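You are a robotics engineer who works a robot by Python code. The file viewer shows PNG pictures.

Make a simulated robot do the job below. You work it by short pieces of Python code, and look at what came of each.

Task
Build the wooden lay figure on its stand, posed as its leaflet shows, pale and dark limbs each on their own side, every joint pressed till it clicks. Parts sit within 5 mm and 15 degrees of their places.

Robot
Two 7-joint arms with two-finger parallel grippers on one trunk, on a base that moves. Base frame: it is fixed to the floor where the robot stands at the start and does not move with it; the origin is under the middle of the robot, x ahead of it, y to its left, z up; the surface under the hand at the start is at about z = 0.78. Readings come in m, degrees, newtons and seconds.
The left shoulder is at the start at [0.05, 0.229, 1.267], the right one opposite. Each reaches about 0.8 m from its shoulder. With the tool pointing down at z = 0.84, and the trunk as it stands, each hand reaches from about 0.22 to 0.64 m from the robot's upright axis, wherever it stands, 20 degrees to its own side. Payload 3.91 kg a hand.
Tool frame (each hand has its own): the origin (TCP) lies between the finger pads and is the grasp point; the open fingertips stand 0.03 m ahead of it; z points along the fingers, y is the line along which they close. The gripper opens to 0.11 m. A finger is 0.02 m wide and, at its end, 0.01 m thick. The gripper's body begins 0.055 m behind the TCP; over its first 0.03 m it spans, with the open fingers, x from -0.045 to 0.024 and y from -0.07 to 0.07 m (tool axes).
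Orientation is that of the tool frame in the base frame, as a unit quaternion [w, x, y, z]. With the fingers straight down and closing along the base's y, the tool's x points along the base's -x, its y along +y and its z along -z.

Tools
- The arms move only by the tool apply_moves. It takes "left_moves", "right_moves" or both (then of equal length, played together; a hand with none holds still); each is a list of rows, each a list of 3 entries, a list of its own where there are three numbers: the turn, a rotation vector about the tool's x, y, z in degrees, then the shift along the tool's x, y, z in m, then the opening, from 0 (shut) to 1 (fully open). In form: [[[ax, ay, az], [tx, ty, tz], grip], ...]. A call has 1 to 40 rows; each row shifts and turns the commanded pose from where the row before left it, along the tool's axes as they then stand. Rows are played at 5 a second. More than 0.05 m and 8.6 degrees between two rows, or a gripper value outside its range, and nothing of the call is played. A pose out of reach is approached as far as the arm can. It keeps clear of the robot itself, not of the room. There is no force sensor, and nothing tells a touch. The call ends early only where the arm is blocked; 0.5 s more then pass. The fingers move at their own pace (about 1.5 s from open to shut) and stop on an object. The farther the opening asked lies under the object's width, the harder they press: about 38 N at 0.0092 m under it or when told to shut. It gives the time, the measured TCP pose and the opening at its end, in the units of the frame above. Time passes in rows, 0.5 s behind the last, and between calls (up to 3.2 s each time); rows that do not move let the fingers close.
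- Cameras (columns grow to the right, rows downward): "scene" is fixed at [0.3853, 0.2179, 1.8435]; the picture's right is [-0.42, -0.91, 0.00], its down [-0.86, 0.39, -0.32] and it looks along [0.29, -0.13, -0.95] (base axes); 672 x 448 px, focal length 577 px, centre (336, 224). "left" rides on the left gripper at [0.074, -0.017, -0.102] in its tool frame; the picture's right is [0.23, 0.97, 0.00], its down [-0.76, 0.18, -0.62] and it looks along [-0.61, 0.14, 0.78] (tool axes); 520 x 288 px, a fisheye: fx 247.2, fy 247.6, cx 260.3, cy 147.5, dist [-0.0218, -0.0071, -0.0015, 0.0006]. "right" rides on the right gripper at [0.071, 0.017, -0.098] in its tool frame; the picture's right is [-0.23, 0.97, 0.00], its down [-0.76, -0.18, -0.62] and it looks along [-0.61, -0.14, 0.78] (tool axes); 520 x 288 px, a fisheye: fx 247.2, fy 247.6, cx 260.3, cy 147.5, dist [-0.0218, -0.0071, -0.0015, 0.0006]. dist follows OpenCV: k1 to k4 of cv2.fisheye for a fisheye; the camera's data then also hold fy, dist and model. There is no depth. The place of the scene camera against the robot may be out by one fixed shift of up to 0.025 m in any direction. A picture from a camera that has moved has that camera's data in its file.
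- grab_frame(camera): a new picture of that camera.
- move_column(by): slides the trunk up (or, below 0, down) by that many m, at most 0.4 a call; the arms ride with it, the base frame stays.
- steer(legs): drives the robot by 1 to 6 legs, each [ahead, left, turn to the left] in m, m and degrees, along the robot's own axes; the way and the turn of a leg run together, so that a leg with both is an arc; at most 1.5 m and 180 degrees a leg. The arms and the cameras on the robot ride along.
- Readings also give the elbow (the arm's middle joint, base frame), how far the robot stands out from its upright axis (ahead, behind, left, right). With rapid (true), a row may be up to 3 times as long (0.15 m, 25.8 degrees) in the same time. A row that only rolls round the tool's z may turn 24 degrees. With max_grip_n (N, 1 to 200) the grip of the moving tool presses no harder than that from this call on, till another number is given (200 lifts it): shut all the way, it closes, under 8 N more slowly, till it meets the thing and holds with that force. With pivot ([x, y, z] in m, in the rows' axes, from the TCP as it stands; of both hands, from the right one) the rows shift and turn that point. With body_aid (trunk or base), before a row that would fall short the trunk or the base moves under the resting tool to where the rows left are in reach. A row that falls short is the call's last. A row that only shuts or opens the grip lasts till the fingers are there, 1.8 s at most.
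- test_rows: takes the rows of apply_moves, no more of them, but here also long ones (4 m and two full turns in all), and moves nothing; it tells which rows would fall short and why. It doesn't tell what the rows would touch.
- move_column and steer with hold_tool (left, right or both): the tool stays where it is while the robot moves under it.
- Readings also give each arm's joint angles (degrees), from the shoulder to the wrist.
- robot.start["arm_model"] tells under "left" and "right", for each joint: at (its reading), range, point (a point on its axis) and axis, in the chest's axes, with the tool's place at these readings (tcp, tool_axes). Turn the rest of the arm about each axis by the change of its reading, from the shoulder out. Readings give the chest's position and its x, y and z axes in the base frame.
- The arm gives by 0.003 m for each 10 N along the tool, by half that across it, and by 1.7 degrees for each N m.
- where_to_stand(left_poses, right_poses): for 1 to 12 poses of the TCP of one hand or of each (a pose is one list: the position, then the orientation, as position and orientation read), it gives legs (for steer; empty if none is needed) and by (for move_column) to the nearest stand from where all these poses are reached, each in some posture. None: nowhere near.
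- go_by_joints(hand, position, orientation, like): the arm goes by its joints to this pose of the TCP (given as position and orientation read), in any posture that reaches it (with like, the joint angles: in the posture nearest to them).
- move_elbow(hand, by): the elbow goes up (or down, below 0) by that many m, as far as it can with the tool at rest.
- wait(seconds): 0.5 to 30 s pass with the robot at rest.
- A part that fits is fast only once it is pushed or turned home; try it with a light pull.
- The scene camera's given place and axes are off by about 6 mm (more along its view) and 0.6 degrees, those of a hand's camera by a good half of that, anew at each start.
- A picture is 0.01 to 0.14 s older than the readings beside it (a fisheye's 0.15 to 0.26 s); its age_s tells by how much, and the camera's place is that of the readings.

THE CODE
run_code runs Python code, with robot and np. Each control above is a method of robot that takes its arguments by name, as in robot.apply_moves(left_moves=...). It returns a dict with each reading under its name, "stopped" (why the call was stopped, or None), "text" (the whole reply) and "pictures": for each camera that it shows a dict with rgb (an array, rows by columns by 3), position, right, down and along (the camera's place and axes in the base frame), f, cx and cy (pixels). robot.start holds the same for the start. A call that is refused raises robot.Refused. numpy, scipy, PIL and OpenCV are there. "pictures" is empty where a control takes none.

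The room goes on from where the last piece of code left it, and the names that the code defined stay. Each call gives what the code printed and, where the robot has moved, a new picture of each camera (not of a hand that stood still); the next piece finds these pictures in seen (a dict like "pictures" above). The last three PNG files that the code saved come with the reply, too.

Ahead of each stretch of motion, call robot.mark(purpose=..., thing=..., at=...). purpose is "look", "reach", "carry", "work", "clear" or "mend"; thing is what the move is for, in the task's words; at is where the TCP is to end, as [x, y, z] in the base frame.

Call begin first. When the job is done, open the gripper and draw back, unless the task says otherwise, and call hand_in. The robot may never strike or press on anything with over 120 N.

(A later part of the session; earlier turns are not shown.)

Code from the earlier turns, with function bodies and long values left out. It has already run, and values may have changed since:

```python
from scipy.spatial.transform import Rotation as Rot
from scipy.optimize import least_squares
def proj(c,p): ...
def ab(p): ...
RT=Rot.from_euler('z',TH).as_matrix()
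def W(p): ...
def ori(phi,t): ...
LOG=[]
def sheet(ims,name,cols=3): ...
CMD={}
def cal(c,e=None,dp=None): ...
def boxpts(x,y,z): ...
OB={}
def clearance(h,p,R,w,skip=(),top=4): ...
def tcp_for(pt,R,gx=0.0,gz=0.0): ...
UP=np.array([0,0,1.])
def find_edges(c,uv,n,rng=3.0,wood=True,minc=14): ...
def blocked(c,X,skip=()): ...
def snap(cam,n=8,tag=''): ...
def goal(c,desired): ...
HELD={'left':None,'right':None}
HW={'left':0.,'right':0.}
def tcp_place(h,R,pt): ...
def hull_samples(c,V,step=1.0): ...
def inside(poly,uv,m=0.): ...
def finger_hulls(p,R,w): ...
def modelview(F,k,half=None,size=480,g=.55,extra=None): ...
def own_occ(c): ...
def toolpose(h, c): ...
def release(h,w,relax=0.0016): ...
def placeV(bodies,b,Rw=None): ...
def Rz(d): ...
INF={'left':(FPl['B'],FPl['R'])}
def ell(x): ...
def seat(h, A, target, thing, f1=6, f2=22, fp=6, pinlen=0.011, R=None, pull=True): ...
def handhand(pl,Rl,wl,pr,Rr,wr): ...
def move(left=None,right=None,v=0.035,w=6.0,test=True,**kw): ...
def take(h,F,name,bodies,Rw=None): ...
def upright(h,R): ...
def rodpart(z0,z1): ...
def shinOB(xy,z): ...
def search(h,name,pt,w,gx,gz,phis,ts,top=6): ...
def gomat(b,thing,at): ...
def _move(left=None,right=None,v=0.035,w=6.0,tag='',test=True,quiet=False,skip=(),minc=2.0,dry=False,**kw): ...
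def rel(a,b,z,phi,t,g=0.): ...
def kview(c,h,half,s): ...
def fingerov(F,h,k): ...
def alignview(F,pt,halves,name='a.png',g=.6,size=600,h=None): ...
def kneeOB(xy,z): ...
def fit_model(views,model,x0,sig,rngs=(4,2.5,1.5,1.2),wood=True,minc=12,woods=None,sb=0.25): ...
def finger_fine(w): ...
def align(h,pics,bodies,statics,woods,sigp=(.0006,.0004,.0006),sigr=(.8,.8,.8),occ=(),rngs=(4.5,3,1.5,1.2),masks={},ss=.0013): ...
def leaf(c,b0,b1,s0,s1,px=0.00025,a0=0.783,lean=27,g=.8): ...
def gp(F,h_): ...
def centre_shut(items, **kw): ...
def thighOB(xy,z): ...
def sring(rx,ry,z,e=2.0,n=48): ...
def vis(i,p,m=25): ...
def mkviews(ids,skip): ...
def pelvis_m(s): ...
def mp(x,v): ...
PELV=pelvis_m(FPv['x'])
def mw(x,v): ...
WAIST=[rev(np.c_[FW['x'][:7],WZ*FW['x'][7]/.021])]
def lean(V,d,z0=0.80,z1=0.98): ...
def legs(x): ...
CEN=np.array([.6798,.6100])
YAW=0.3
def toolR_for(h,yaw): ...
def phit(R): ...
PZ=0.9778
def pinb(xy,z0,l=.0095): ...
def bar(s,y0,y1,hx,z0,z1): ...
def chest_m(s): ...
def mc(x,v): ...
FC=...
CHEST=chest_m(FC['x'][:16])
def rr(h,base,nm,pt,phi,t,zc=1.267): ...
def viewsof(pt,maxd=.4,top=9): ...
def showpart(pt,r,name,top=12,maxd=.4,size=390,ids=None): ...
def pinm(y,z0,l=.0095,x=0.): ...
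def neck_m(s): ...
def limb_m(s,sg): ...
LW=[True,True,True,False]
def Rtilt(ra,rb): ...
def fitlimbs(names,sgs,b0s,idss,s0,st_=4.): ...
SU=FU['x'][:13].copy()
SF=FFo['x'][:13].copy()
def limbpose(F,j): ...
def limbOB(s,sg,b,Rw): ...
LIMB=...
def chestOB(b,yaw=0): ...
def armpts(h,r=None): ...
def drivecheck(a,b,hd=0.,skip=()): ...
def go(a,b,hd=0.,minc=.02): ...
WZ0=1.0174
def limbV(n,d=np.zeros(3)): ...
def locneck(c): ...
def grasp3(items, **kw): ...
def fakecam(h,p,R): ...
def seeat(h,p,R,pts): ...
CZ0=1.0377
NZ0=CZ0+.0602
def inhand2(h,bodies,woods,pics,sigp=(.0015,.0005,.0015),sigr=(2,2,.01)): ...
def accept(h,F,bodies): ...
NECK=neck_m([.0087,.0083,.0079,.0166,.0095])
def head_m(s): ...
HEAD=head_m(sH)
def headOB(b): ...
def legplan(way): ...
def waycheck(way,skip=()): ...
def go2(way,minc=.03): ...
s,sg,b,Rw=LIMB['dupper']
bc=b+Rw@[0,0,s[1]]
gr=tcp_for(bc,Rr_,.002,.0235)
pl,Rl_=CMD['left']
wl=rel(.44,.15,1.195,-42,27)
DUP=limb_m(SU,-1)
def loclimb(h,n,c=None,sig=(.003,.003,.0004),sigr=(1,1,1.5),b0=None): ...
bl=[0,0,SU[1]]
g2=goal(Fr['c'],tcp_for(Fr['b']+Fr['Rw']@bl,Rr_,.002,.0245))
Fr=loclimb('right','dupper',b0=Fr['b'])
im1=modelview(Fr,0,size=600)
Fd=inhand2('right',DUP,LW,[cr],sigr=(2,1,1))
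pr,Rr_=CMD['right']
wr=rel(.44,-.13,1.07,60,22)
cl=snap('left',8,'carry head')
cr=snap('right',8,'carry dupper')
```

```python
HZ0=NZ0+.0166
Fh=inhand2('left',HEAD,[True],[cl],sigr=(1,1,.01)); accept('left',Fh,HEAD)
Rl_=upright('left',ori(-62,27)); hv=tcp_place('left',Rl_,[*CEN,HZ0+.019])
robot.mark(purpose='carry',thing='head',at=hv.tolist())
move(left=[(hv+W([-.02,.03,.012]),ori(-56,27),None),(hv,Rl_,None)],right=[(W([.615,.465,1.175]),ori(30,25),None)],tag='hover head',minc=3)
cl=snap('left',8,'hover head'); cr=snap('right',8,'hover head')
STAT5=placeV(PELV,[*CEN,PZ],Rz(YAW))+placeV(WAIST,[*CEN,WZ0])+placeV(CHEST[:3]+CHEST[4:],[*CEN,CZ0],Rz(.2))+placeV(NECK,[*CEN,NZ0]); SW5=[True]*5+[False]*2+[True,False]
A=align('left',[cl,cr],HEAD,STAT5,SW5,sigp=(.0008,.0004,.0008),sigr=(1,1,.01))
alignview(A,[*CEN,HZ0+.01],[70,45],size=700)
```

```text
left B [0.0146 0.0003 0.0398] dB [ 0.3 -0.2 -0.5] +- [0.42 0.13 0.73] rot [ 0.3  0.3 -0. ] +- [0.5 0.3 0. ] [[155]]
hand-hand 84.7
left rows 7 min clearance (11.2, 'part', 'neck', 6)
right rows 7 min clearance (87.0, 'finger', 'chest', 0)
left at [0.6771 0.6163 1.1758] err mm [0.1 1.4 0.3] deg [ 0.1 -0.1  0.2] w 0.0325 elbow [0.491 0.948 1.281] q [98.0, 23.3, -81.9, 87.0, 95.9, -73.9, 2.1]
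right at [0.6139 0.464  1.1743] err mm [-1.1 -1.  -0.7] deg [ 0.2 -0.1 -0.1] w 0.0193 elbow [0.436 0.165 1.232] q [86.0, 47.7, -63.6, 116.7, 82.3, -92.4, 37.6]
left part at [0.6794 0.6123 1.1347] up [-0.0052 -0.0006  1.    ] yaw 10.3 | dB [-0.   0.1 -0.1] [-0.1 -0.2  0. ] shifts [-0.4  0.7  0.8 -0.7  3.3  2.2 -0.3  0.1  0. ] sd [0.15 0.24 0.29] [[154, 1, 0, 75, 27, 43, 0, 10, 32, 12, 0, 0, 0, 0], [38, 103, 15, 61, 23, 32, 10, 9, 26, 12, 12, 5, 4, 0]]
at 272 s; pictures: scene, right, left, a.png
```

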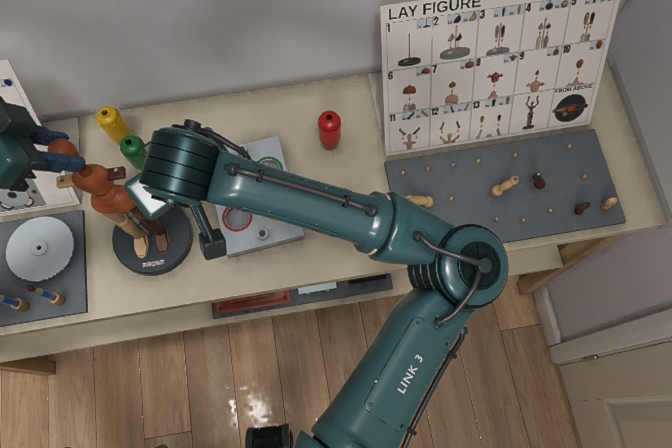

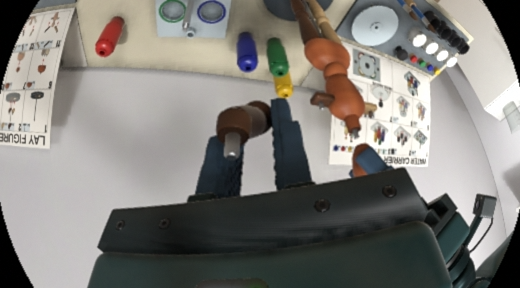

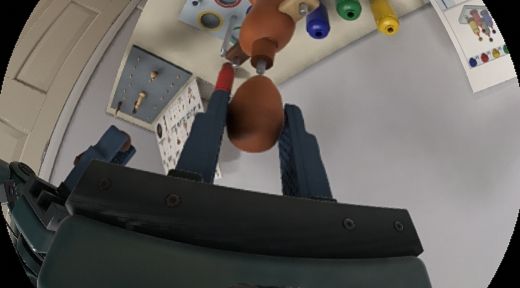

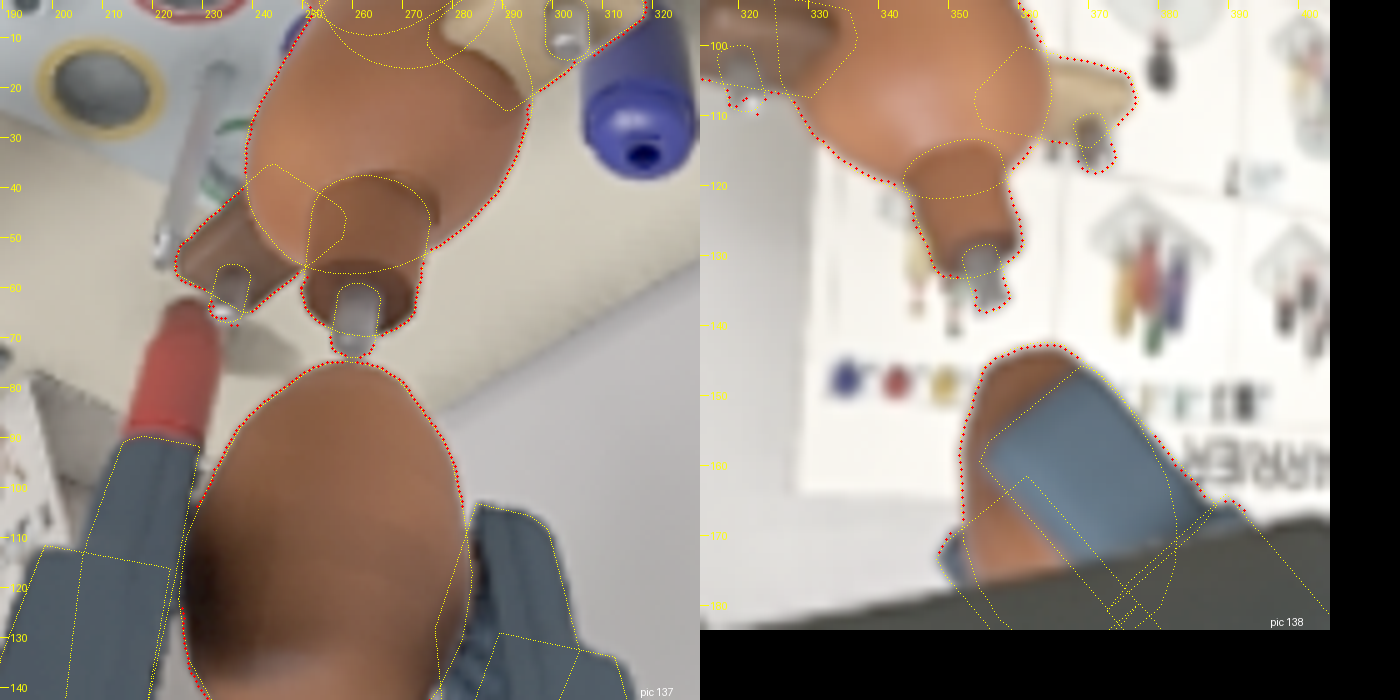

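```python
r=seat('left',A,[*CEN,HZ0],'head',f1=0,f2=22,fp=9); print(r)
cl=snap('left',8,'head in'); cr=snap('right',8,'head in')
A2=align('left',[cl,cr],HEAD,STAT5[:-1],SW5[:-1],sigp=(.0008,.0004,.0008),sigr=(1,1,.01))
alignview(A2,[*CEN,HZ0+.01],[70,45],size=700)
```

```text
inserted: err change [-0.2 -0.7 -0.3]
touch cmd z 1.1563 z 1.1565 err [-1.4  1.   0.2] w 0.0325
press cmd z 1.1494 z 1.1556 err [-0.7  1.   6.2] w 0.0325
travel 0.9 force 22.0 z below planned home 0.0
pull cmd z 1.1577 z 1.1557 err [ 0.6 -0.5 -2. ] w 0.0325
rise in pull 0.1 of 2.4
(np.float64(0.0009210897653202377), np.float64(0.00010108724363955268))
left part at [0.6799 0.6095 1.1142] up [-0.0036  0.0022  1.    ] yaw 10.2 | dB [ 0.4 -0.1 -0.6] [-0.2 -0.1  0. ] shifts [-0.5  0.7  1.  -1.4  2.8  1.   0.   0.  -0.4] sd [0.15 0.2  0.3 ] [[122, 14, 2, 84, 48, 38, 0, 13, 14, 0, 0, 0, 0], [19, 102, 15, 61, 24, 32, 10, 8, 14, 12, 28, 24, 0]]
at 276 s; pictures: scene, left, a.png
```

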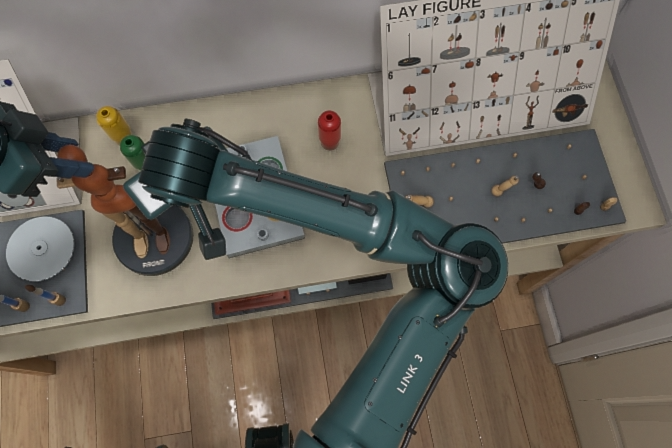

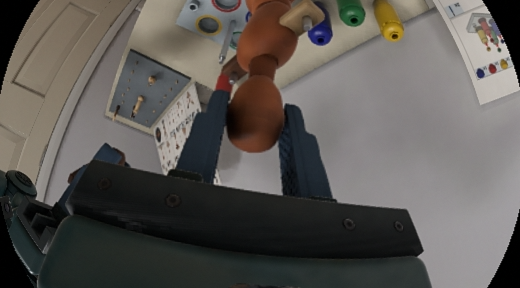

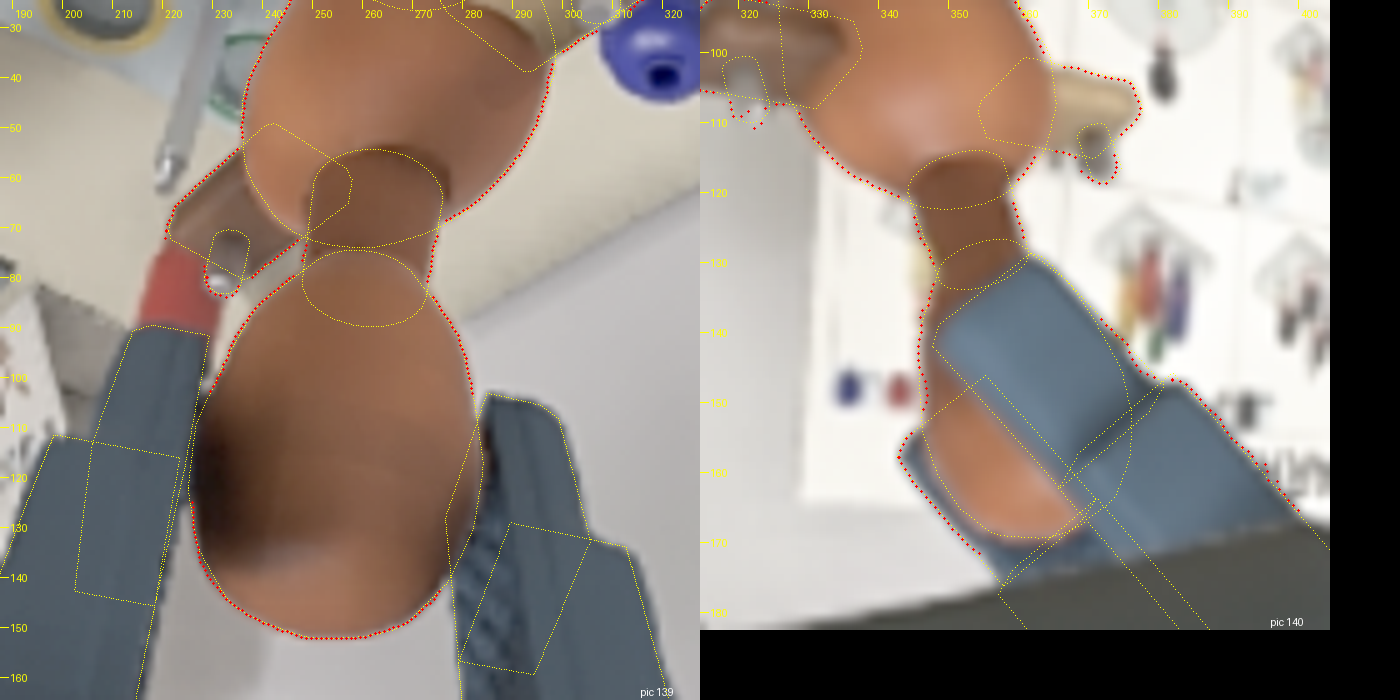

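```python
OB['head']=headOB([*CEN,HZ0]); OB['neck']=OB['neck'][:1]
# fit with a per-body choice of what the fingers hide
def fit_model(views,model,x0,sig,rngs=(4,2.5,1.5,1.2),wood=True,minc=12,woods=None,sb=0.25):
    x0=np.array(x0,float); x=x0.copy(); sig=np.array(sig,float)
    for rng in rngs:
        E=[]
        for v in views:
            c=v['c']; Bs=model(x,v); S=[hull_samples(c,V) for V in Bs]; O=[hull_samples(c,V)[4] for V in v.get('occ',[])]; ee=[]
            for k,(i,j,t,X,uv,n) in enumerate(S):
                ok=np.ones(len(uv),bool); front=k in v.get('front',())
                for m,s2 in enumerate(S):
                    if front and woods is not None and woods[m]=='finger': continue
                    if m!=k and (woods is None or woods[m]!='flat') and not (woods is not None and woods[k]=='finger' and woods[m]!='finger' and v.get('fingerfront')) and not (k,m) in v.get('over',()): ok&=~inside(s2[4],uv,1.0)
                if not front:
                    for o in O: ok&=~inside(o,uv,2.0)
                if v.get('skip') is not None: ok&=~blocked(c,X,v['skip'])
                if v.get('mask'): ok&=v['mask'](uv)
                if c['cam']!='scene': ok&=uv[:,1]<(155+(uv[:,0]-90)*0.137 if c['cam']=='left' else 165+(410-uv[:,0])*0.135)+np.where((uv[:,0]<60)|(uv[:,0]>440),100,0)
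                wd=v.get('wood',wood) if woods is None else (woods[k] in (True,'flat'))
                if woods is not None and woods[k]=='finger' and v.get('k')==0: ok&=False
                off,o2=find_edges(c,uv,n,rng,wd,minc); ok&=o2
                ee.append((i[ok],j[ok],t[ok],(uv+n*off[:,None])[ok],n[ok]))
            E.append(ee)
        nb=sum(1 for ee in E for e in ee if len(e[0])); nx=len(x0)
        def f(y):
            xx=x0+y[:nx]*sig; res=[np.zeros(0)]; q=nx
            for v,ee in zip(views,E):
                for V,(i,j,t,e,n) in zip(model(xx,v),ee):
                    if len(i): res.append((((proj(v['c'],V[i]*(1-t)+V[j]*t)-e)*n).sum(1)+y[q]*sb)/.35*v.get('w',1)); q+=1
            res=np.concatenate(res); res=np.sign(res)*np.sqrt(np.log1p(res**2))*.7
            return np.r_[res,y]
        s=least_squares(f,np.r_[(x-x0)/sig,np.zeros(nb)],max_nfev=25); x=x0+s.x[:nx]*sig
    sd=np.sqrt(np.diag(np.linalg.inv(s.jac.T@s.jac)))[:nx]*sig
    return dict(x=x,sd=sd,edges=[np.vstack([e[3] for e in ee]) for ee in E],cnt=[[len(e[3]) for e in ee] for ee in E],views=views,model=model,med=float(np.median(np.abs(s.fun))))
def limbhand(h,V,c,zb,sigp=(.001,.0003,.001),sigr=(4,2,2),front=(1,2,3),r0=(0,0,0),rngs=(8,5,3,1.5,1.2)):
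    # pose of a limb in its own hand; it turns about its ball's centre
    B0,R0=INF[h]; C0=B0+R0@[0,0,zb]; p,R=toolpose(h,c); w=LOG[c['log']][1][h+'_grip_width']; R0=R0@Rot.from_rotvec(np.radians(r0)).as_matrix()
    def pose_(x):
        Rp=R0@Rot.from_rotvec(np.radians(x[3:6])).as_matrix(); return C0+x[:3]-Rp@[0,0,zb],Rp
    def m(x,v):
        B,Rp=pose_(x); return [(U@Rp.T+B)@R.T+p for U in V]
    F=fit_model([dict(c=cal(c),occ=finger_hulls(p,R,w),front=front,over=[(3,2),(3,1),(3,0)])],m,np.zeros(6),np.r_[sigp,sigr],rngs,woods=LW)
    F['B'],F['R']=pose_(F['x']); print(h,'ball',C0+F['x'][:3],'d',np.round(F['x'][:3]*1000,1),'+-',np.round(F['sd'][:3]*1000,2),'rot',np.round(F['x'][3:6]+r0,1),'+-',np.round(F['sd'][3:6],1),F['cnt']); return F
Fd=limbhand('right',DUP,cr,SU[1]); modelview(Fd,0,size=700).save('a.png')
Rr_=RT@Rz(.2)@Fd['R'].T; print('tool for upright',phit(Rr_),RT.T@Rr_)
SHZ=CZ0+FC['x'][14]; DS=np.array([CEN[0],CEN[1],SHZ])+Rz(.2)@[0,-.0395,0]; PS=np.array([CEN[0],CEN[1],SHZ])+Rz(.2)@[0,.0395,0]
hv=W(DS+[0,0,.019])-Rr_@Fd['B']
site=[DS-[0,0,.03],DS,DS+[0,0,.03],DS+[0,-.0355,.085]]
for pl,phi,t in [([.57,.69,1.17],-5,30),([.56,.67,1.18],0,30),([.56,.66,1.18],5,32),([.57,.68,1.19],0,33)]:
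    print(pl,phi,t,seeat('left',W(pl),ori(phi,t),site),handhand(W(pl),ori(phi,t),.034,hv,Rr_,.02)); rr('left',(.155,.61,1),'view',pl,phi,t,1.238)
```

```text
right ball [ 0.0021 -0.0001  0.0226] d [ 0.1 -0.1 -1.4] +- [0.28 0.14 0.49] rot [-2.4  1.7  2.2] +- [0.1 0.4 0.6] [[36, 15, 57, 74]]
tool for upright (np.float64(75.3), np.float64(14.4)) [[ 0.0038 -0.998   0.0629]
 [-0.9706  0.0115  0.2403]
 [-0.2405 -0.062  -0.9687]]
[0.57, 0.69, 1.17] -5 30 (array([0.45 , 0.686, 1.223]), [[160.0, 71.0], [152.0, 91.0], [144.0, 113.0], [102.0, 155.0]]) 79.7
left (0.155, 0.61, 1) view -5 30 err 0.0 margin 20.0 J4 [116.  33. -96. 124.  82. -82.  86.] [0.44 1.   1.35]
[0.56, 0.67, 1.18] 0 30 (array([0.441, 0.656, 1.233]), [[170.0, 65.0], [162.0, 85.0], [154.0, 107.0], [111.0, 147.0]]) 70.5
left (0.155, 0.61, 1) view 0 30 err 0.0 margin 22.0 J4 [120.  27. -98. 122.  86. -83.  94.] [0.45 0.97 1.38]
[0.56, 0.66, 1.18] 5 32 (array([0.441, 0.635, 1.229]), [[170.0, 56.0], [162.0, 76.0], [154.0, 99.0], [108.0, 140.0]]) 62.1
left (0.155, 0.61, 1) view 5 32 err 0.0 margin 23.0 J4 [122.  23. -99. 121.  85. -84. 101.] [0.45 0.95 1.39]
[0.57, 0.68, 1.19] 0 33 (array([0.449, 0.666, 1.237]), [[165.0, 46.0], [157.0, 65.0], [148.0, 87.0], [104.0, 128.0]]) 73.0
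left (0.155, 0.61, 1) view 0 33 err 0.0 margin 22.0 J4 [120.  29. -97. 122.  83. -83.  93.] [0.44 0.98 1.38]
at 276 s; pictures: a.png
```

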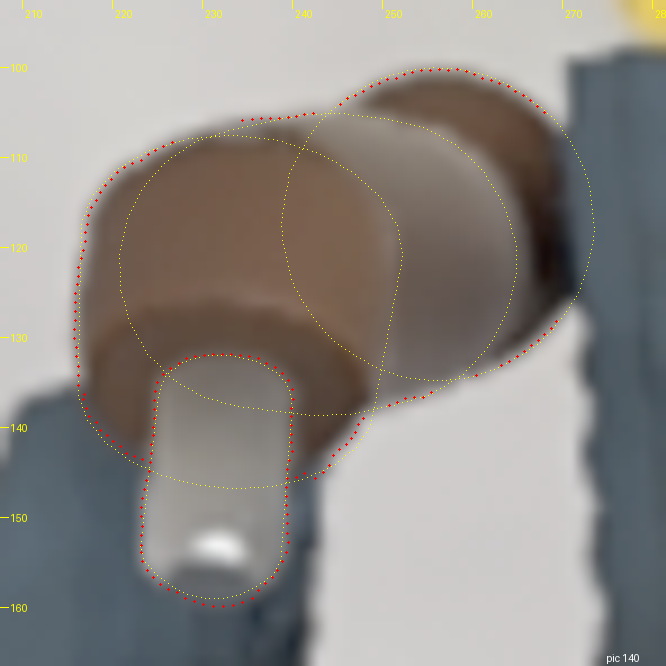

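```python
accept('right',Fd,DUP)
tgt=W([.57,.68,1.19]); robot.mark(purpose='clear',thing='head',at=tgt.tolist())
release('left',.05,.002)
p,R=CMD['left']
move(left=[(p+W([-.010,.018,.022]),None,None),(p+W([-.05,.05,.035]),ori(-40,30),.42),(tgt,ori(-2,33),.034/.11)],tag='clear L',minc=3)
hv=tcp_place('right',Rr_,DS+[0,0,.019])
robot.mark(purpose='carry',thing='dark upper arm',at=hv.tolist())
move(right=[(hv+W([-.012,-.03,.015]),ori(68,16),None),(hv,Rr_,None)],tag='hover dupper',minc=3)
cl=snap('left',8,'hover dupper'); cr=snap('right',8,'hover dupper')
print(clearance('right',tcp_place('right',Rr_,DS),Rr_,.0195,[],6))
```

```text
released 0.0503 [ 0.4 -0.8  1.3]
hand-hand 91.6
left rows 14 min clearance (8.3, 'finger', 'head', 0)
left at [0.5705 0.6797 1.191 ] err mm [ 0.5 -0.3  1. ] deg [0.1 0.2 0. ] w 0.0345 elbow [0.455 0.985 1.337] q [111.0, 30.6, -87.8, 122.6, 79.3, -90.6, 89.0]
hand-hand 74.7
right rows 13 min clearance (10.1, 'part', 'chest', 12)
right at [0.6784 0.5651 1.1337] err mm [ 0.  -2.   0.3] deg [0.1 0.  0.1] w 0.0193 elbow [0.505 0.283 1.228] q [86.2, 22.6, -69.9, 82.7, 87.9, -94.1, -29.6]
[(-4.4, 'part', 'chest'), (3.4, 'finger', 'chest'), (19.2, 'finger', 'head'), (19.6, 'body', 'head'), (20.8, 'part', 'neck'), (21.4, 'finger', 'neck')]
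at 283 s; pictures: scene, right, left
```

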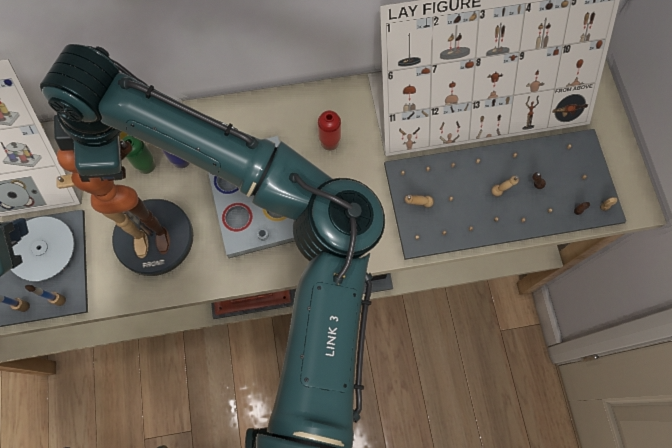

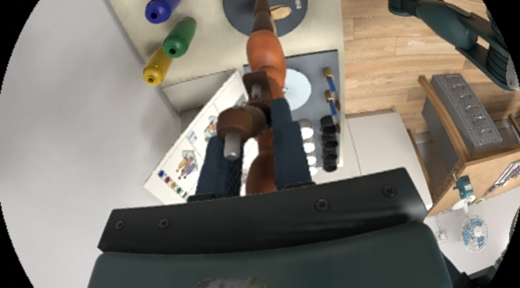

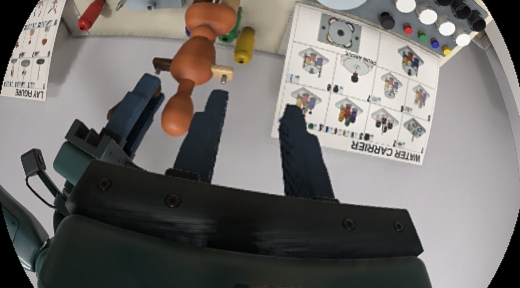

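```python
def alignL(h,pics,bodies,bw,zb,statics,woods,sigp=(.0004,.0002,.0006),sigr=(.5,.7,.7),front=(1,2,3),rngs=(4.5,3,1.5,1.2),ss=.0013):
    B0,R0=INF[h]; C0=B0+R0@[0,0,zb]; p,R=toolpose(h,pics[0]); w=pics[0]['grip']; views=[]; FH=[V@R.T+p for V in finger_fine(w)]; nb=len(bodies); N=nb+len(statics)
    for k,c in enumerate(pics):
        if c['cam']!=h:
            o=own_occ(c)+[boxpts((-.045,.024),(-.062,.062),(-.125,-.04))@R.T+p]
            if HELD[c['cam']] is not None: o.append(HELD[c['cam']]@c['R'].T+c['tcp'])
            views.append(dict(c=cal(c),k=k,occ=o,w=1))
        else: views.append(dict(c=cal(c),k=k,occ=finger_hulls(p,R,w),w=.7,front=front,over=[(nb-1,j) for j in range(N)]))
    def pose_(x):
        Rp=R0@Rot.from_rotvec(np.radians(x[3:6])).as_matrix(); return C0+x[:3]-Rp@[0,0,zb],Rp
    def m(x,v):
        B,Rp=pose_(x); sh=W(x[6:9]); so=W(x[6+3*v['k']:9+3*v['k']])
        return [(V@Rp.T+B)@R.T+p+sh-so for V in bodies]+[V-so for V in statics]+[V+sh-so+R@x[-3:] for V in FH]
    F=fit_model(views,m,np.zeros(9+3*len(pics)),np.r_[sigp,sigr,[ss]*(3*len(pics)),.0004,.0003,.0004],rngs,woods=list(bw)+list(woods)+['finger']*4)
    x=F['x']; F['B'],F['R']=pose_(x); F['b']=ab(p+R@F['B'])+x[6:9]; F['Rw']=RT.T@R@F['R']
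    print(h,'part at',F['b'],'up',F['Rw'][:,2],'yaw',round(np.degrees(np.arctan2(F['Rw'][1,0],F['Rw'][0,0])),1),'| d',np.round(x[:3]*1000,1),np.round(x[3:6],1),'shifts',np.round(x[6:]*1000,1),'sd',np.round(F['sd'][6:9]*1000,2),F['cnt'])
    return F
TORSO=placeV(PELV,[*CEN,PZ],Rz(YAW))+placeV(WAIST,[*CEN,WZ0])+placeV(CHEST[:3],[*CEN,CZ0],Rz(.2))+placeV(NECK[:1],[*CEN,NZ0])+placeV(HEAD,[*CEN,HZ0])
SPIN=placeV(CHEST[4:],[*CEN,CZ0],Rz(.2))
A=alignL('right',[cr,cl],DUP,LW,SU[1],TORSO+SPIN,[True]*7+[False]*2); print('target',DS)
alignview(A,DS+[0,0,.025],[60,55],size=770)
```

```text
right part at [0.6796 0.5713 1.1022] up [-0.0007  0.0009  1.    ] yaw 0.4 | d [ 0.1 -0.  -0. ] [-0.1 -0.   0. ] shifts [ 0.2  2.1  0.9 -0.8  1.9  1.4  0.1  0.1 -0. ] sd [0.08 0.22 0.28] [[0, 10, 54, 74, 111, 5, 14, 0, 28, 10, 36, 0, 0, 0, 0, 0, 0], [4, 8, 0, 0, 81, 12, 75, 42, 37, 15, 78, 7, 11, 28, 16, 42, 9]]
target [0.6799 0.5705 1.0818]
at 283 s; pictures: a.png
```

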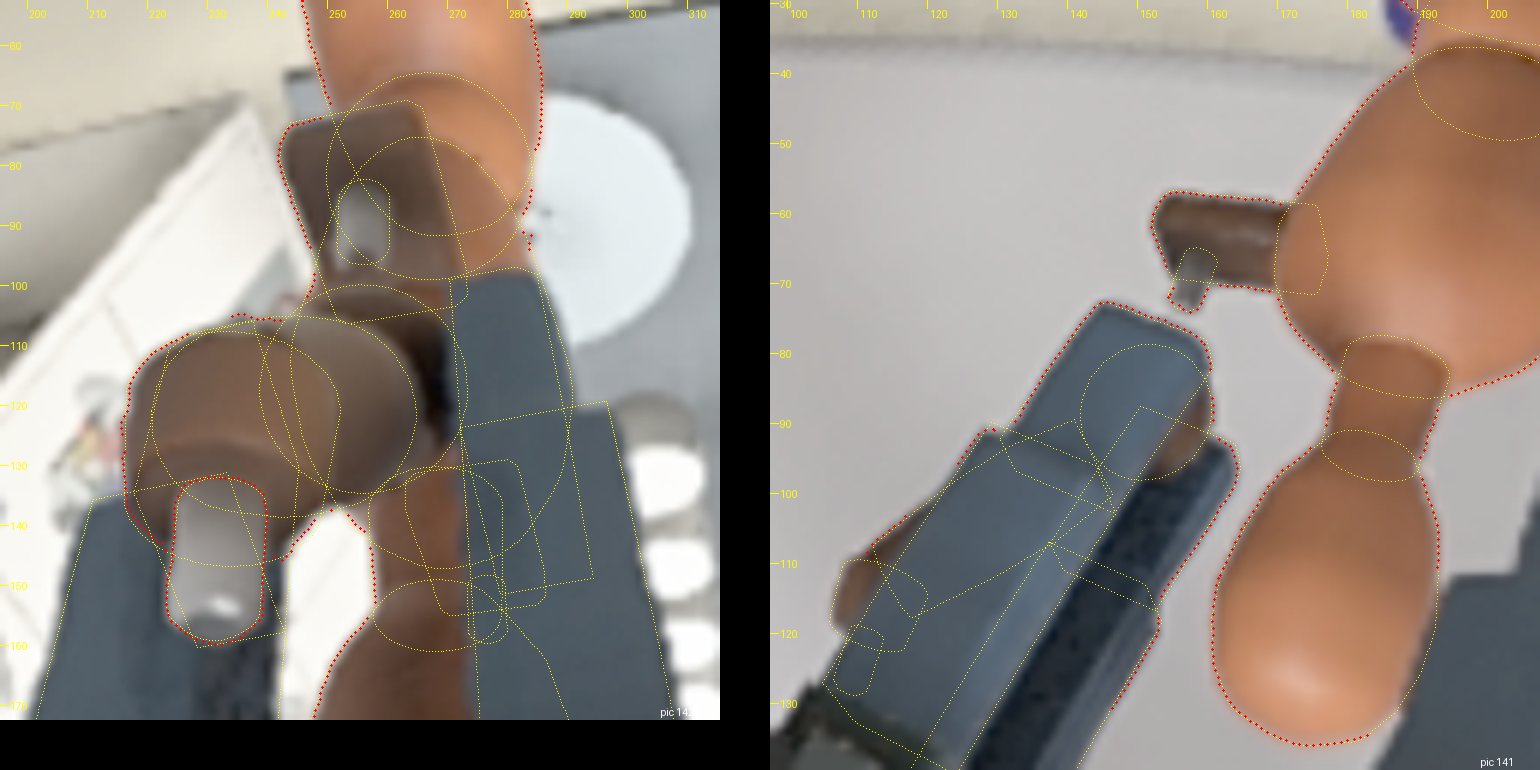

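```python
r=seat('right',A,DS,'dark upper arm',f1=0,f2=22,fp=8); print(r)
cl=snap('left',8,'dupper in'); cr=snap('right',8,'dupper in')
A2=alignL('right',[cr,cl],DUP,LW,SU[1],TORSO+SPIN[:1],[True]*7+[False],sigp=(.001,.0003,.001),sigr=(3,2,2),rngs=(7,4.5,3,1.5,1.2))
alignview(A2,DS+[0,0,.025],[60,55],size=770)
```

```text
inserted: err change [0.1 0.2 1.1]
touch cmd z 1.1139 z 1.1143 err [ 0.2 -2.7  0.4] w 0.0193
press cmd z 1.1065 z 1.1135 err [-0.6 -2.6  7. ] w 0.0193
travel 0.8 force 22.9 z below planned home -0.3
pull cmd z 1.1155 z 1.1135 err [ 0.3 -1.  -2. ] w 0.0193
rise in pull -0.0 of 2.3
(np.float64(0.0008433446778686182), np.float64(-1.1034854714209175e-05))
right part at [0.6797 0.5704 1.0812] up [0.0145 0.0055 0.9999] yaw -0.5 | d [ 0.3 -0.   0.4] [-0.2  0.8 -0.7] shifts [-0.5  2.3  0.9 -1.5  1.   1.6  0.3  0.1 -0.3] sd [0.09 0.24 0.3 ] [[0, 8, 49, 74, 124, 1, 18, 0, 19, 13, 7, 0, 0, 0, 0, 0], [5, 0, 0, 0, 81, 12, 75, 42, 14, 15, 77, 8, 27, 10, 21, 11]]
at 287 s; pictures: scene, right, a.png
```

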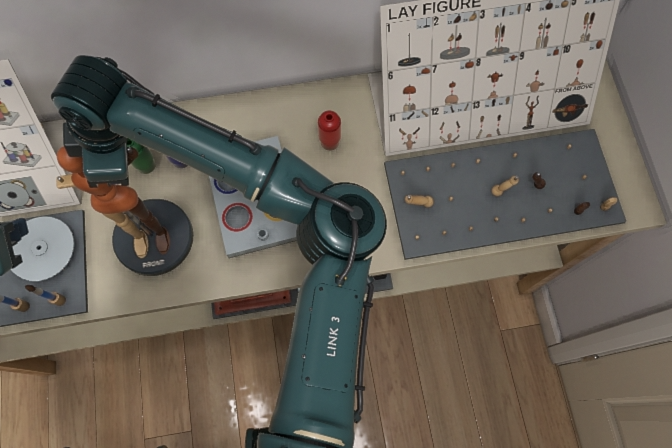

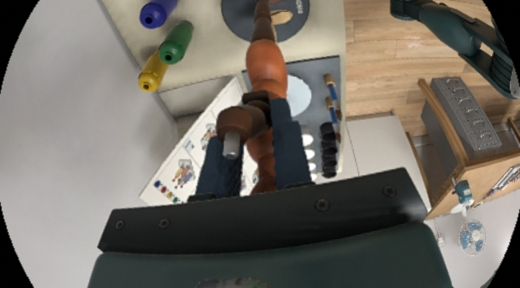

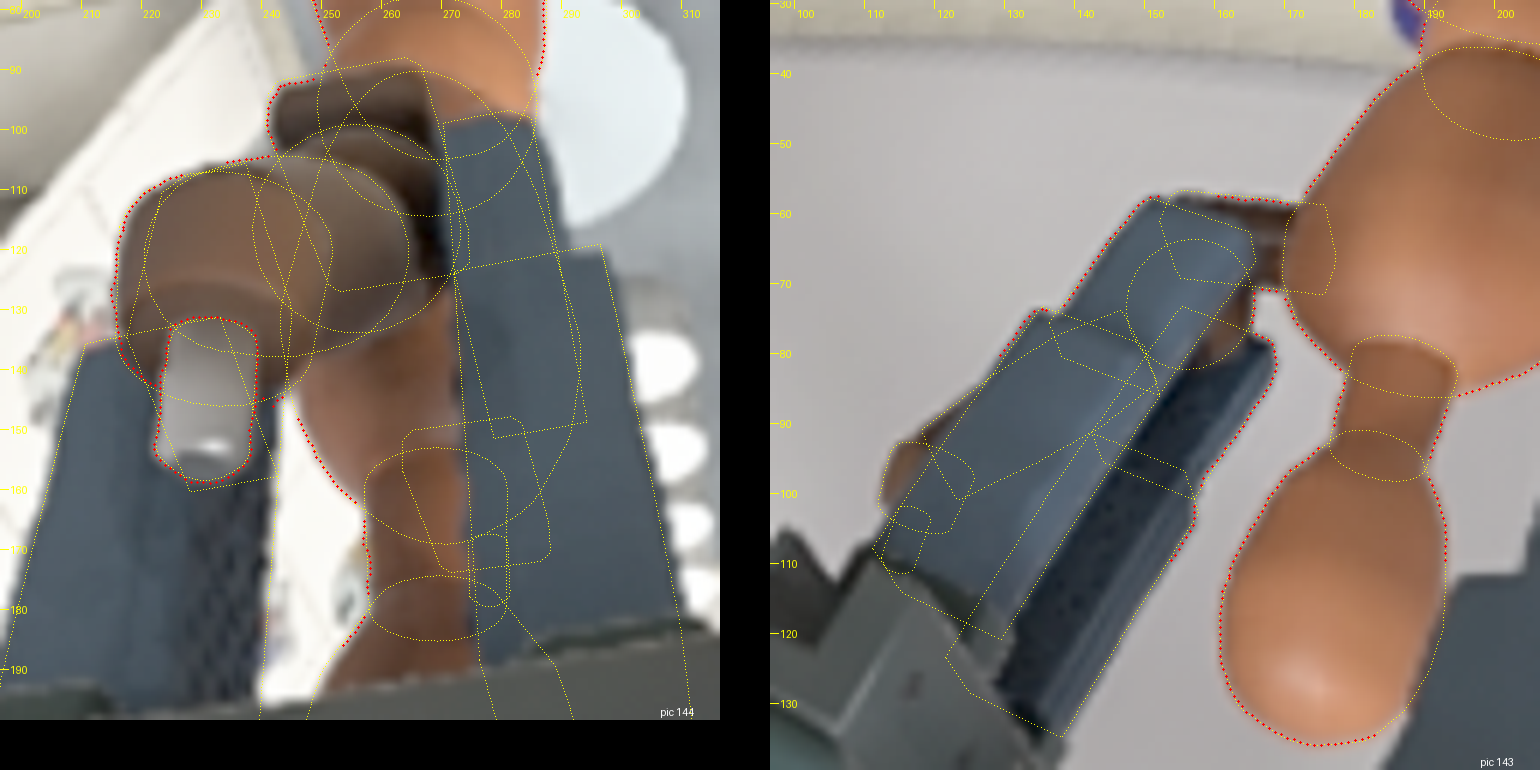

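```python
DS=np.array([DS[0],DS[1],1.0814]); PS=np.array([PS[0],PS[1],1.0814])
OB['dupper']=limbOB(SU,-1,DS,Rz(.2))
sv={h:(HELD[h],HW[h]) for h in HELD}
for h in HELD: HELD[h]=None; HW[h]=0
def ballc(n): s,sg,b,Rw=LIMB[n]; return b+Rw@[0,0,s[1]]
for phi,t in ((-90,24),(-90,28),(-90,32)):
    R=ori(phi,t); g=tcp_for(ballc('pupper'),R,.002,.024); print('pupper',phi,t,clearance('left',g,R,.034,[],5))
    for base in [(.21,.27,0),(.21,.27,-10)]: rr('left',base,'pupper',ab(g),phi,t,1.238)
for phi,t in ((90,20),(80,22),(70,22),(60,22),(70,28)):
    R=ori(phi,t); g=tcp_for(ballc('dfore'),R,.002,.024); print('dfore',phi,t,clearance('right',g,R,.034,[],5),clearance('right',g,R,.0195,[],2))
    for base in [(.21,.27,0),(.21,.27,-10)]: rr('right',base,'dfore',ab(g),phi,t,1.238)
for h in HELD: HELD[h],HW[h]=sv[h]
```

```text
pupper -90 24 [(2.5, 'finger', 'table'), (7.2, 'finger', 'pupper'), (17.2, 'body', 'pupper'), (34.8, 'finger', 'pegs'), (65.3, 'body', 'pegs')]
left (0.21, 0.27, 0) pupper -90 24 err 0.0 margin 11.0 J2 [ 55. -12. -83.  49.  68. -57. -33.] [0.51 0.42 1.07]
left (0.21, 0.27, -10) pupper -90 24 err 0.0 margin 26.0 J2 [ 53.   3. -80.  64.  63. -58. -23.] [0.55 0.44 1.06]
pupper -90 28 [(2.2, 'finger', 'table'), (7.2, 'finger', 'pupper'), (15.9, 'body', 'pupper'), (34.8, 'finger', 'pegs'), (62.9, 'body', 'pegs')]
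left (0.21, 0.27, 0) pupper -90 28 err 0.0 margin 14.0 J2 [ 54.  -9. -82.  51.  70. -54. -35.] [0.51 0.43 1.06]
left (0.21, 0.27, -10) pupper -90 28 err 0.0 margin 28.0 J2 [ 51.   5. -78.  66.  63. -55. -25.] [0.54 0.45 1.05]
pupper -90 32 [(1.9, 'finger', 'table'), (7.2, 'finger', 'pupper'), (14.9, 'body', 'pupper'), (34.4, 'finger', 'pegs'), (60.7, 'body', 'pegs')]
left (0.21, 0.27, 0) pupper -90 32 err 0.0 margin 16.0 J2 [ 52.  -7. -81.  53.  71. -51. -38.] [0.5  0.44 1.05]
left (0.21, 0.27, -10) pupper -90 32 err 0.0 margin 30.0 J2 [ 49.   7. -76.  67.  64. -52. -28.] [0.54 0.46 1.04]
dfore 90 20 [(2.5, 'finger', 'table'), (7.3, 'finger', 'dfore'), (25.7, 'finger', 'pegs'), (31.0, 'body', 'dfore'), (32.1, 'body', 'dhand')] [(0.1, 'finger', 'dfore'), (2.5, 'finger', 'table')]
right (0.21, 0.27, 0) dfore 90 20 err 0.0 margin 46.0 J6 [ 39.  58. -57.  68.  93. -69. -92.] [ 0.38 -0.21  1.11]
right (0.21, 0.27, -10) dfore 90 20 err 0.0 margin 42.0 J6 [ 52.  43. -66.  56.  90. -73. -96.] [ 0.38 -0.19  1.1 ]
dfore 80 22 [(2.3, 'finger', 'table'), (7.3, 'finger', 'dfore'), (24.8, 'finger', 'pegs'), (32.2, 'body', 'dfore'), (33.5, 'body', 'dhand')] [(0.1, 'finger', 'dfore'), (2.3, 'finger', 'table')]
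right (0.21, 0.27, 0) dfore 80 22 err 0.0 margin 48.0 J6 [ 34.  59. -50.  70.  92. -67. -84.] [ 0.37 -0.22  1.1 ]
right (0.21, 0.27, -10) dfore 80 22 err 0.0 margin 44.0 J6 [ 49.  45. -62.  59.  90. -71. -87.] [ 0.36 -0.2   1.09]
dfore 70 22 [(2.3, 'finger', 'table'), (7.3, 'finger', 'dfore'), (24.9, 'finger', 'pegs'), (31.9, 'body', 'dfore'), (37.5, 'camera', 'phand')] [(0.1, 'finger', 'dfore'), (2.3, 'finger', 'table')]
right (0.21, 0.27, 0) dfore 70 22 err 0.0 margin 52.0 J6 [ 29.  61. -46.  74.  90. -63. -73.] [ 0.35 -0.22  1.1 ]
right (0.21, 0.27, -10) dfore 70 22 err 0.0 margin 48.0 J6 [ 46.  47. -59.  64.  88. -67. -75.] [ 0.35 -0.2   1.09]
dfore 60 22 [(2.3, 'finger', 'table'), (6.5, 'finger', 'dfore'), (25.7, 'finger', 'pegs'), (31.3, 'body', 'dfore'), (35.9, 'camera', 'phand')] [(-0.4, 'finger', 'dfore'), (2.3, 'finger', 'table')]
right (0.21, 0.27, 0) dfore 60 22 err 0.0 margin 56.0 J6 [ 25.  62. -42.  78.  87. -59. -60.] [ 0.34 -0.23  1.1 ]
right (0.21, 0.27, -10) dfore 60 22 err 0.0 margin 52.0 J6 [ 43.  49. -57.  69.  84. -63. -63.] [ 0.33 -0.21  1.09]
dfore 70 28 [(1.8, 'finger', 'table'), (7.3, 'finger', 'dfore'), (23.1, 'finger', 'pegs'), (24.1, 'camera', 'phand'), (29.6, 'body', 'dhand')] [(0.1, 'finger', 'dfore'), (1.8, 'finger', 'table')]
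right (0.21, 0.27, 0) dfore 70 28 err 0.0 margin 50.0 J6 [ 23.  58. -36.  71.  93. -65. -80.] [ 0.34 -0.22  1.08]
right (0.21, 0.27, -10) dfore 70 28 err 0.0 margin 47.0 J6 [ 42.  46. -52.  61.  91. -68. -82.] [ 0.34 -0.2   1.08]
at 287 s; pictures: none, as the robot has not moved
```

```python
wr=rel(.43,-.17,1.13,70,22,.034/.11); robot.mark(purpose='clear',thing='dark upper arm',at=wr[0].tolist())
release('right',.034,.0023)
p,R=CMD['right']
move(right=[(p+W([0,-.012,.03]),None,None),(p+W([-.001,-.055,.058]),None,None),(p+W([-.03,-.10,.05]),ori(72,20),None),wr],tag='clear R',minc=3)
cl=snap('left',8,'after dupper')
def figfit(pics,parts,extra=(),ew=()):
    # parts: list of (bodies,woods,b,Rw,skipname); free pose of each, against the torso
    vs=[dict(c=cal(c),k=k,occ=own_occ(c)+([HELD[c['cam']]@c['R'].T+c['tcp']] if HELD.get(c['cam']) is not None else [])) for k,c in enumerate(pics)]; n=len(parts)
    def m(x,v):
        so=W(x[6*n+3*v['k']:6*n+3+3*v['k']]); out=[]
        for j,(V,wd,b,Rw) in enumerate(parts): out+=placeV(V,b+x[6*j:6*j+3],Rot.from_rotvec(np.radians(x[6*j+3:6*j+6])).as_matrix()@Rw)
        return [V-so for V in out+TORSO+list(extra)]
    F=fit_model(vs,m,np.zeros(6*n+3*len(pics)),np.r_[np.tile([.0004,.0007,.001,2,1.5,1.5],n),[.0015]*(3*len(pics))],(4,3,1.5,1.2),woods=sum([list(p_[1]) for p_ in parts],[])+[True]*7+list(ew))
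    for j in range(n): print('part',j,'d mm',np.round(F['x'][6*j:6*j+3]*1000,1),'deg',np.round(F['x'][6*j+3:6*j+6],1),'sd',np.round(F['sd'][6*j:6*j+3]*1000,1),np.round(F['sd'][6*j+3:6*j+6],1))
    print('shifts',np.round(F['x'][6*n:]*1000,1),F['cnt']); return F
Fg=figfit([cl],[(DUP,LW,DS,Rz(.2))]); alignview(Fg,[*CEN,1.10],[70],size=840)
robot.mark(purpose='reach',thing='pale upper arm (left) and dark forearm (right)',at=W(ballc('pupper')+[0,0,.02]).tolist())
go2([(.16,.45,0),(.21,.265,0)])
```

```text
released 0.0343 [ 0.5 -0.9  0.1]
hand-hand 80.5
right rows 9 min clearance (6.8, 'finger', 'dupper', 0)
right at [0.5896 0.4458 1.1294] err mm [ 0.3 -1.7 -0.6] deg [ 0.2 -0.2  0.1] w 0.0343 elbow [0.406 0.143 1.207] q [78.2, 54.3, -62.6, 114.7, 95.2, -87.1, -10.6]
part 0 d mm [ 0.1  0.3 -0.4] deg [0.6 0.2 0. ] sd [0.4 0.3 0.3] [0.9 1.2 1.3]
shifts [-0.9  1.7  1.3] [[30, 65, 21, 13, 81, 12, 74, 49, 27, 15, 78]]
way check {'left hand': (0.069, 'head', 15), 'left arm': (0.156, 'head', 49), 'right hand': (0.092, 'dupper', 0), 'right arm': (0.095, 'wall', 49)} max a 0.21
base [0.2095 0.2673 1.2381] -0.06465778675285588 [0.484, 0.295, 0.427, 0.54]
at 295 s; pictures: scene, right, left, a.png
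```

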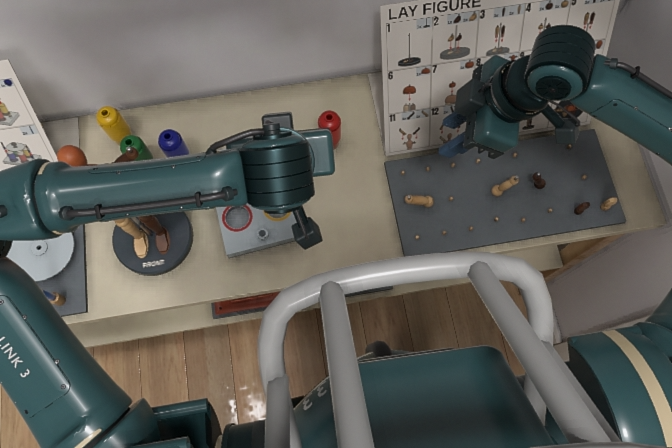

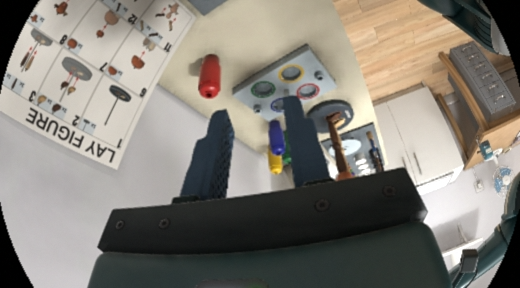

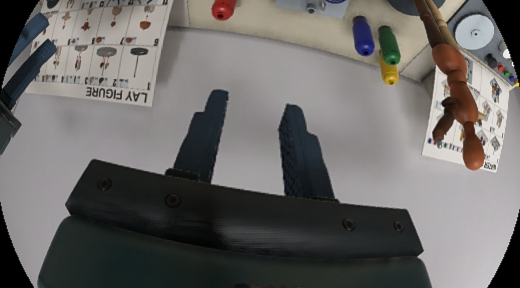

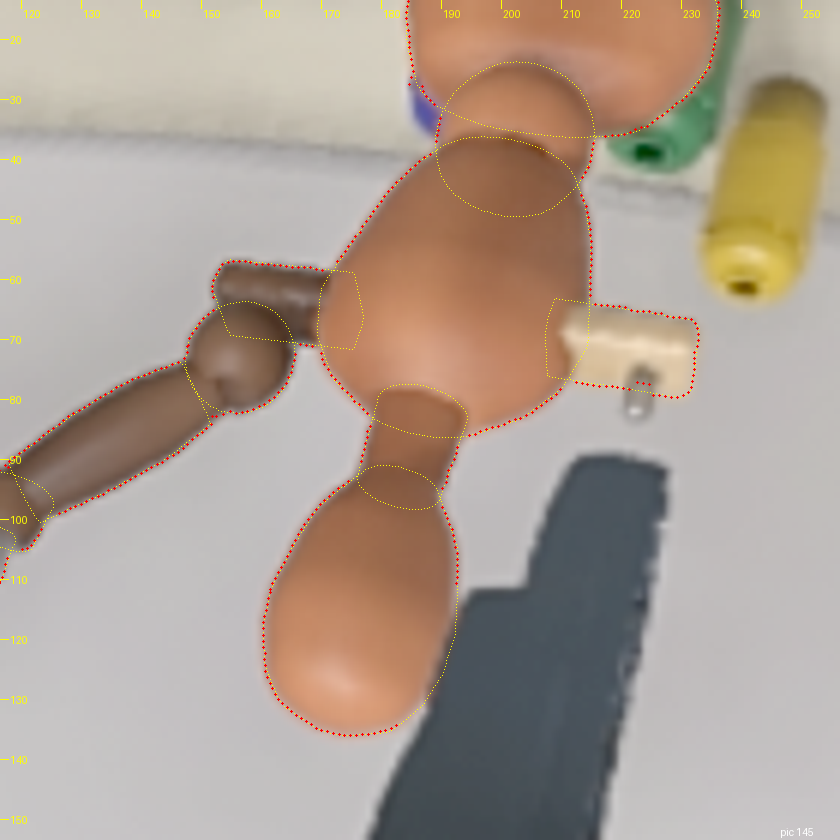

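```python
PUP=limb_m(SU,1); DFO=limb_m(SF,1); PFO=limb_m(SF,-1)
Rl_=ori(-89.5,29); Rr_=ori(75,22)
gl=tcp_for(ballc('pupper'),Rl_,.002,.0245); gr=tcp_for(ballc('dfore'),Rr_,.002,.0245)
move(left=[(W([.645,.17,1.0]),ori(-55,30),None),(gl+UP*.04,Rl_,.034/.11)],right=[(W([.655,-.12,.98]),None,None),(gr+UP*.04,Rr_,.034/.11)],tag='pre pupper',minc=5)
Fl=loclimb('left','pupper'); Fr=loclimb('right','dfore')
sheet([modelview(Fl,0,size=600),modelview(Fr,0,size=600)],'a.png',2)
```

```text
hand-hand 162.6
left rows 18 min clearance (19.0, 'finger', 'pupper', 17)
right rows 18 min clearance (6.3, 'finger', 'dfore', 17)
left at [0.6599 0.0932 0.8613] err mm [ 0.1 -0.5  0.1] deg [ 0.   0.2 -0.1] w 0.0345 elbow [0.545 0.444 1.126] q [69.3, -5.8, -102.4, 59.7, 90.1, -44.6, -26.9]
right at [ 0.6581 -0.1441  0.8629] err mm [-0.7 -0.3  1. ] deg [ 0.2 -0.2 -0.2] w 0.0343 elbow [ 0.364 -0.243  1.153] q [47.0, 67.5, -68.8, 78.5, 101.2, -60.4, -74.8]
left pupper found [0.6614 0.083  0.789 ] d [1.5 0.8 0.2] rot [-0.7 -0.7 -0.3] sd [0.19 0.44 0.36] [0.2 0.6 0.5] [[44, 0, 62, 15]]
right dfore found [ 0.6615 -0.135   0.7885] d [1.  2.3 0.3] rot [-0.9 -1.1 -1.6] sd [0.15 0.3  0.3 ] [0.8 0.5 0.9] [[64, 84, 42, 24]]
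at 299 s; pictures: scene, right, left, a.png
```

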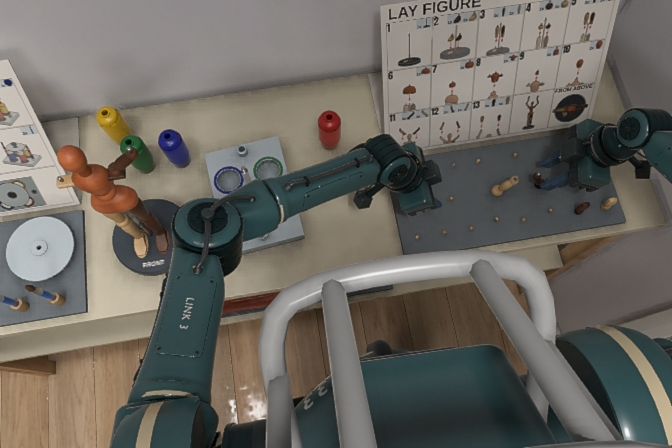

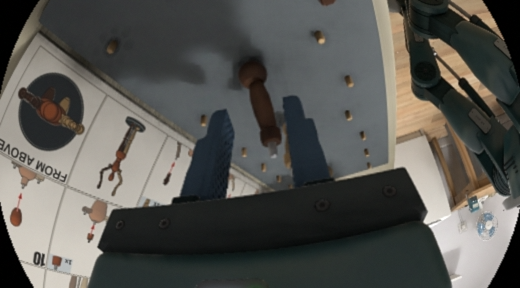

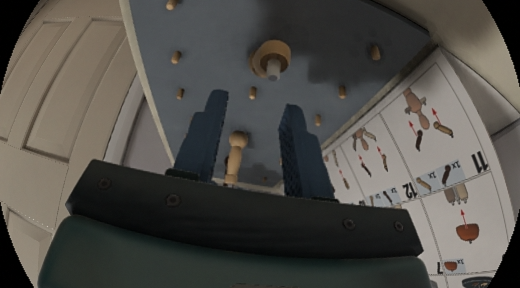

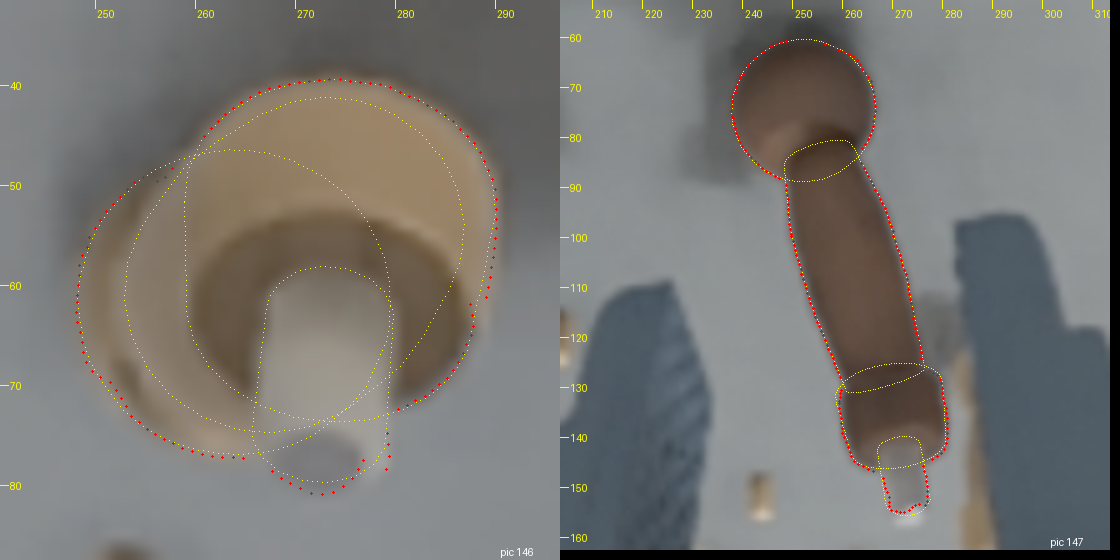

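```python
bu=[0,0,SU[1]]; bf=[0,0,SF[1]]
g1=goal(Fl['c'],tcp_for(Fl['b']+Fl['Rw']@bu,Rl_,.002,.0245)); g2=goal(Fr['c'],tcp_for(Fr['b']+Fr['Rw']@bf,Rr_,.002,.0245))
move(left=[(g1+UP*.022,None,None),(g1+UP*.001,None,None)],right=[(g2+UP*.022,None,None),(g2+UP*.001,None,None)],v=.012,tag='at pupper',minc=2.0)
Fl=loclimb('left','pupper',b0=Fl['b']); Fr=loclimb('right','dfore',b0=Fr['b'],sigr=(.5,.7,1)); ims=[modelview(Fl,0,size=500),modelview(Fr,0,size=500)]
grasp3({'left':(Fl,bu,'pupper',PUP,(.002,.024)),'right':(Fr,bf,'dfore',DFO,(.002,.024))})
sheet(ims,'a.png',2)
```

```text
hand-hand 187.7
left rows 4 min clearance (3.5, 'finger', 'table', 3)
right rows 4 min clearance (3.2, 'finger', 'table', 3)
left at [0.6614 0.0952 0.822 ] err mm [ 0.5  0.1 -0.1] deg [ 0.1  0.2 -0.1] w 0.0345 elbow [0.531 0.43  1.103] q [63.9, -8.1, -101.9, 51.8, 90.3, -42.9, -33.5]
right at [ 0.6602 -0.1414  0.8233] err mm [0.  0.2 1. ] deg [ 0.2 -0.2 -0.2] w 0.0343 elbow [ 0.372 -0.229  1.133] q [43.9, 63.3, -69.0, 72.8, 101.1, -57.3, -78.2]
left pupper found [0.66   0.0849 0.7892] d [-1.4  1.9  0.2] rot [-0.4 -0.1  0. ] sd [0.13 0.47 0.3 ] [0.1 0.4 0.4] [[53, 8, 39, 36]]
right dfore found [ 0.6616 -0.1371  0.788 ] d [ 0.  -2.1 -0.5] rot [-0.1 -0.4  0.4] sd [0.22 0.45 0.3 ] [0.5 0.4 0.8] [[48, 104, 15, 0]]
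left shift [ 0.001  -0.0009 -0.0002]
right shift [ 0.0027 -0.0005  0.0011]
left at [0.6616 0.0959 0.8214] err mm [ 1.6 -0.1 -0.5] deg [ 0.   0.2 -0.1] w 0.0194 elbow [0.533 0.434 1.105] q [64.0, -7.7, -102.0, 52.5, 90.1, -42.8, -33.0]
right at [ 0.6592 -0.1439  0.8209] err mm [-0.9 -0.2  0.7] deg [ 0.1 -0.1 -0.2] w 0.0202 elbow [ 0.371 -0.231  1.129] q [43.7, 63.1, -69.0, 72.0, 101.3, -57.3, -78.9]
at 301 s; pictures: scene, right, left, a.png
```

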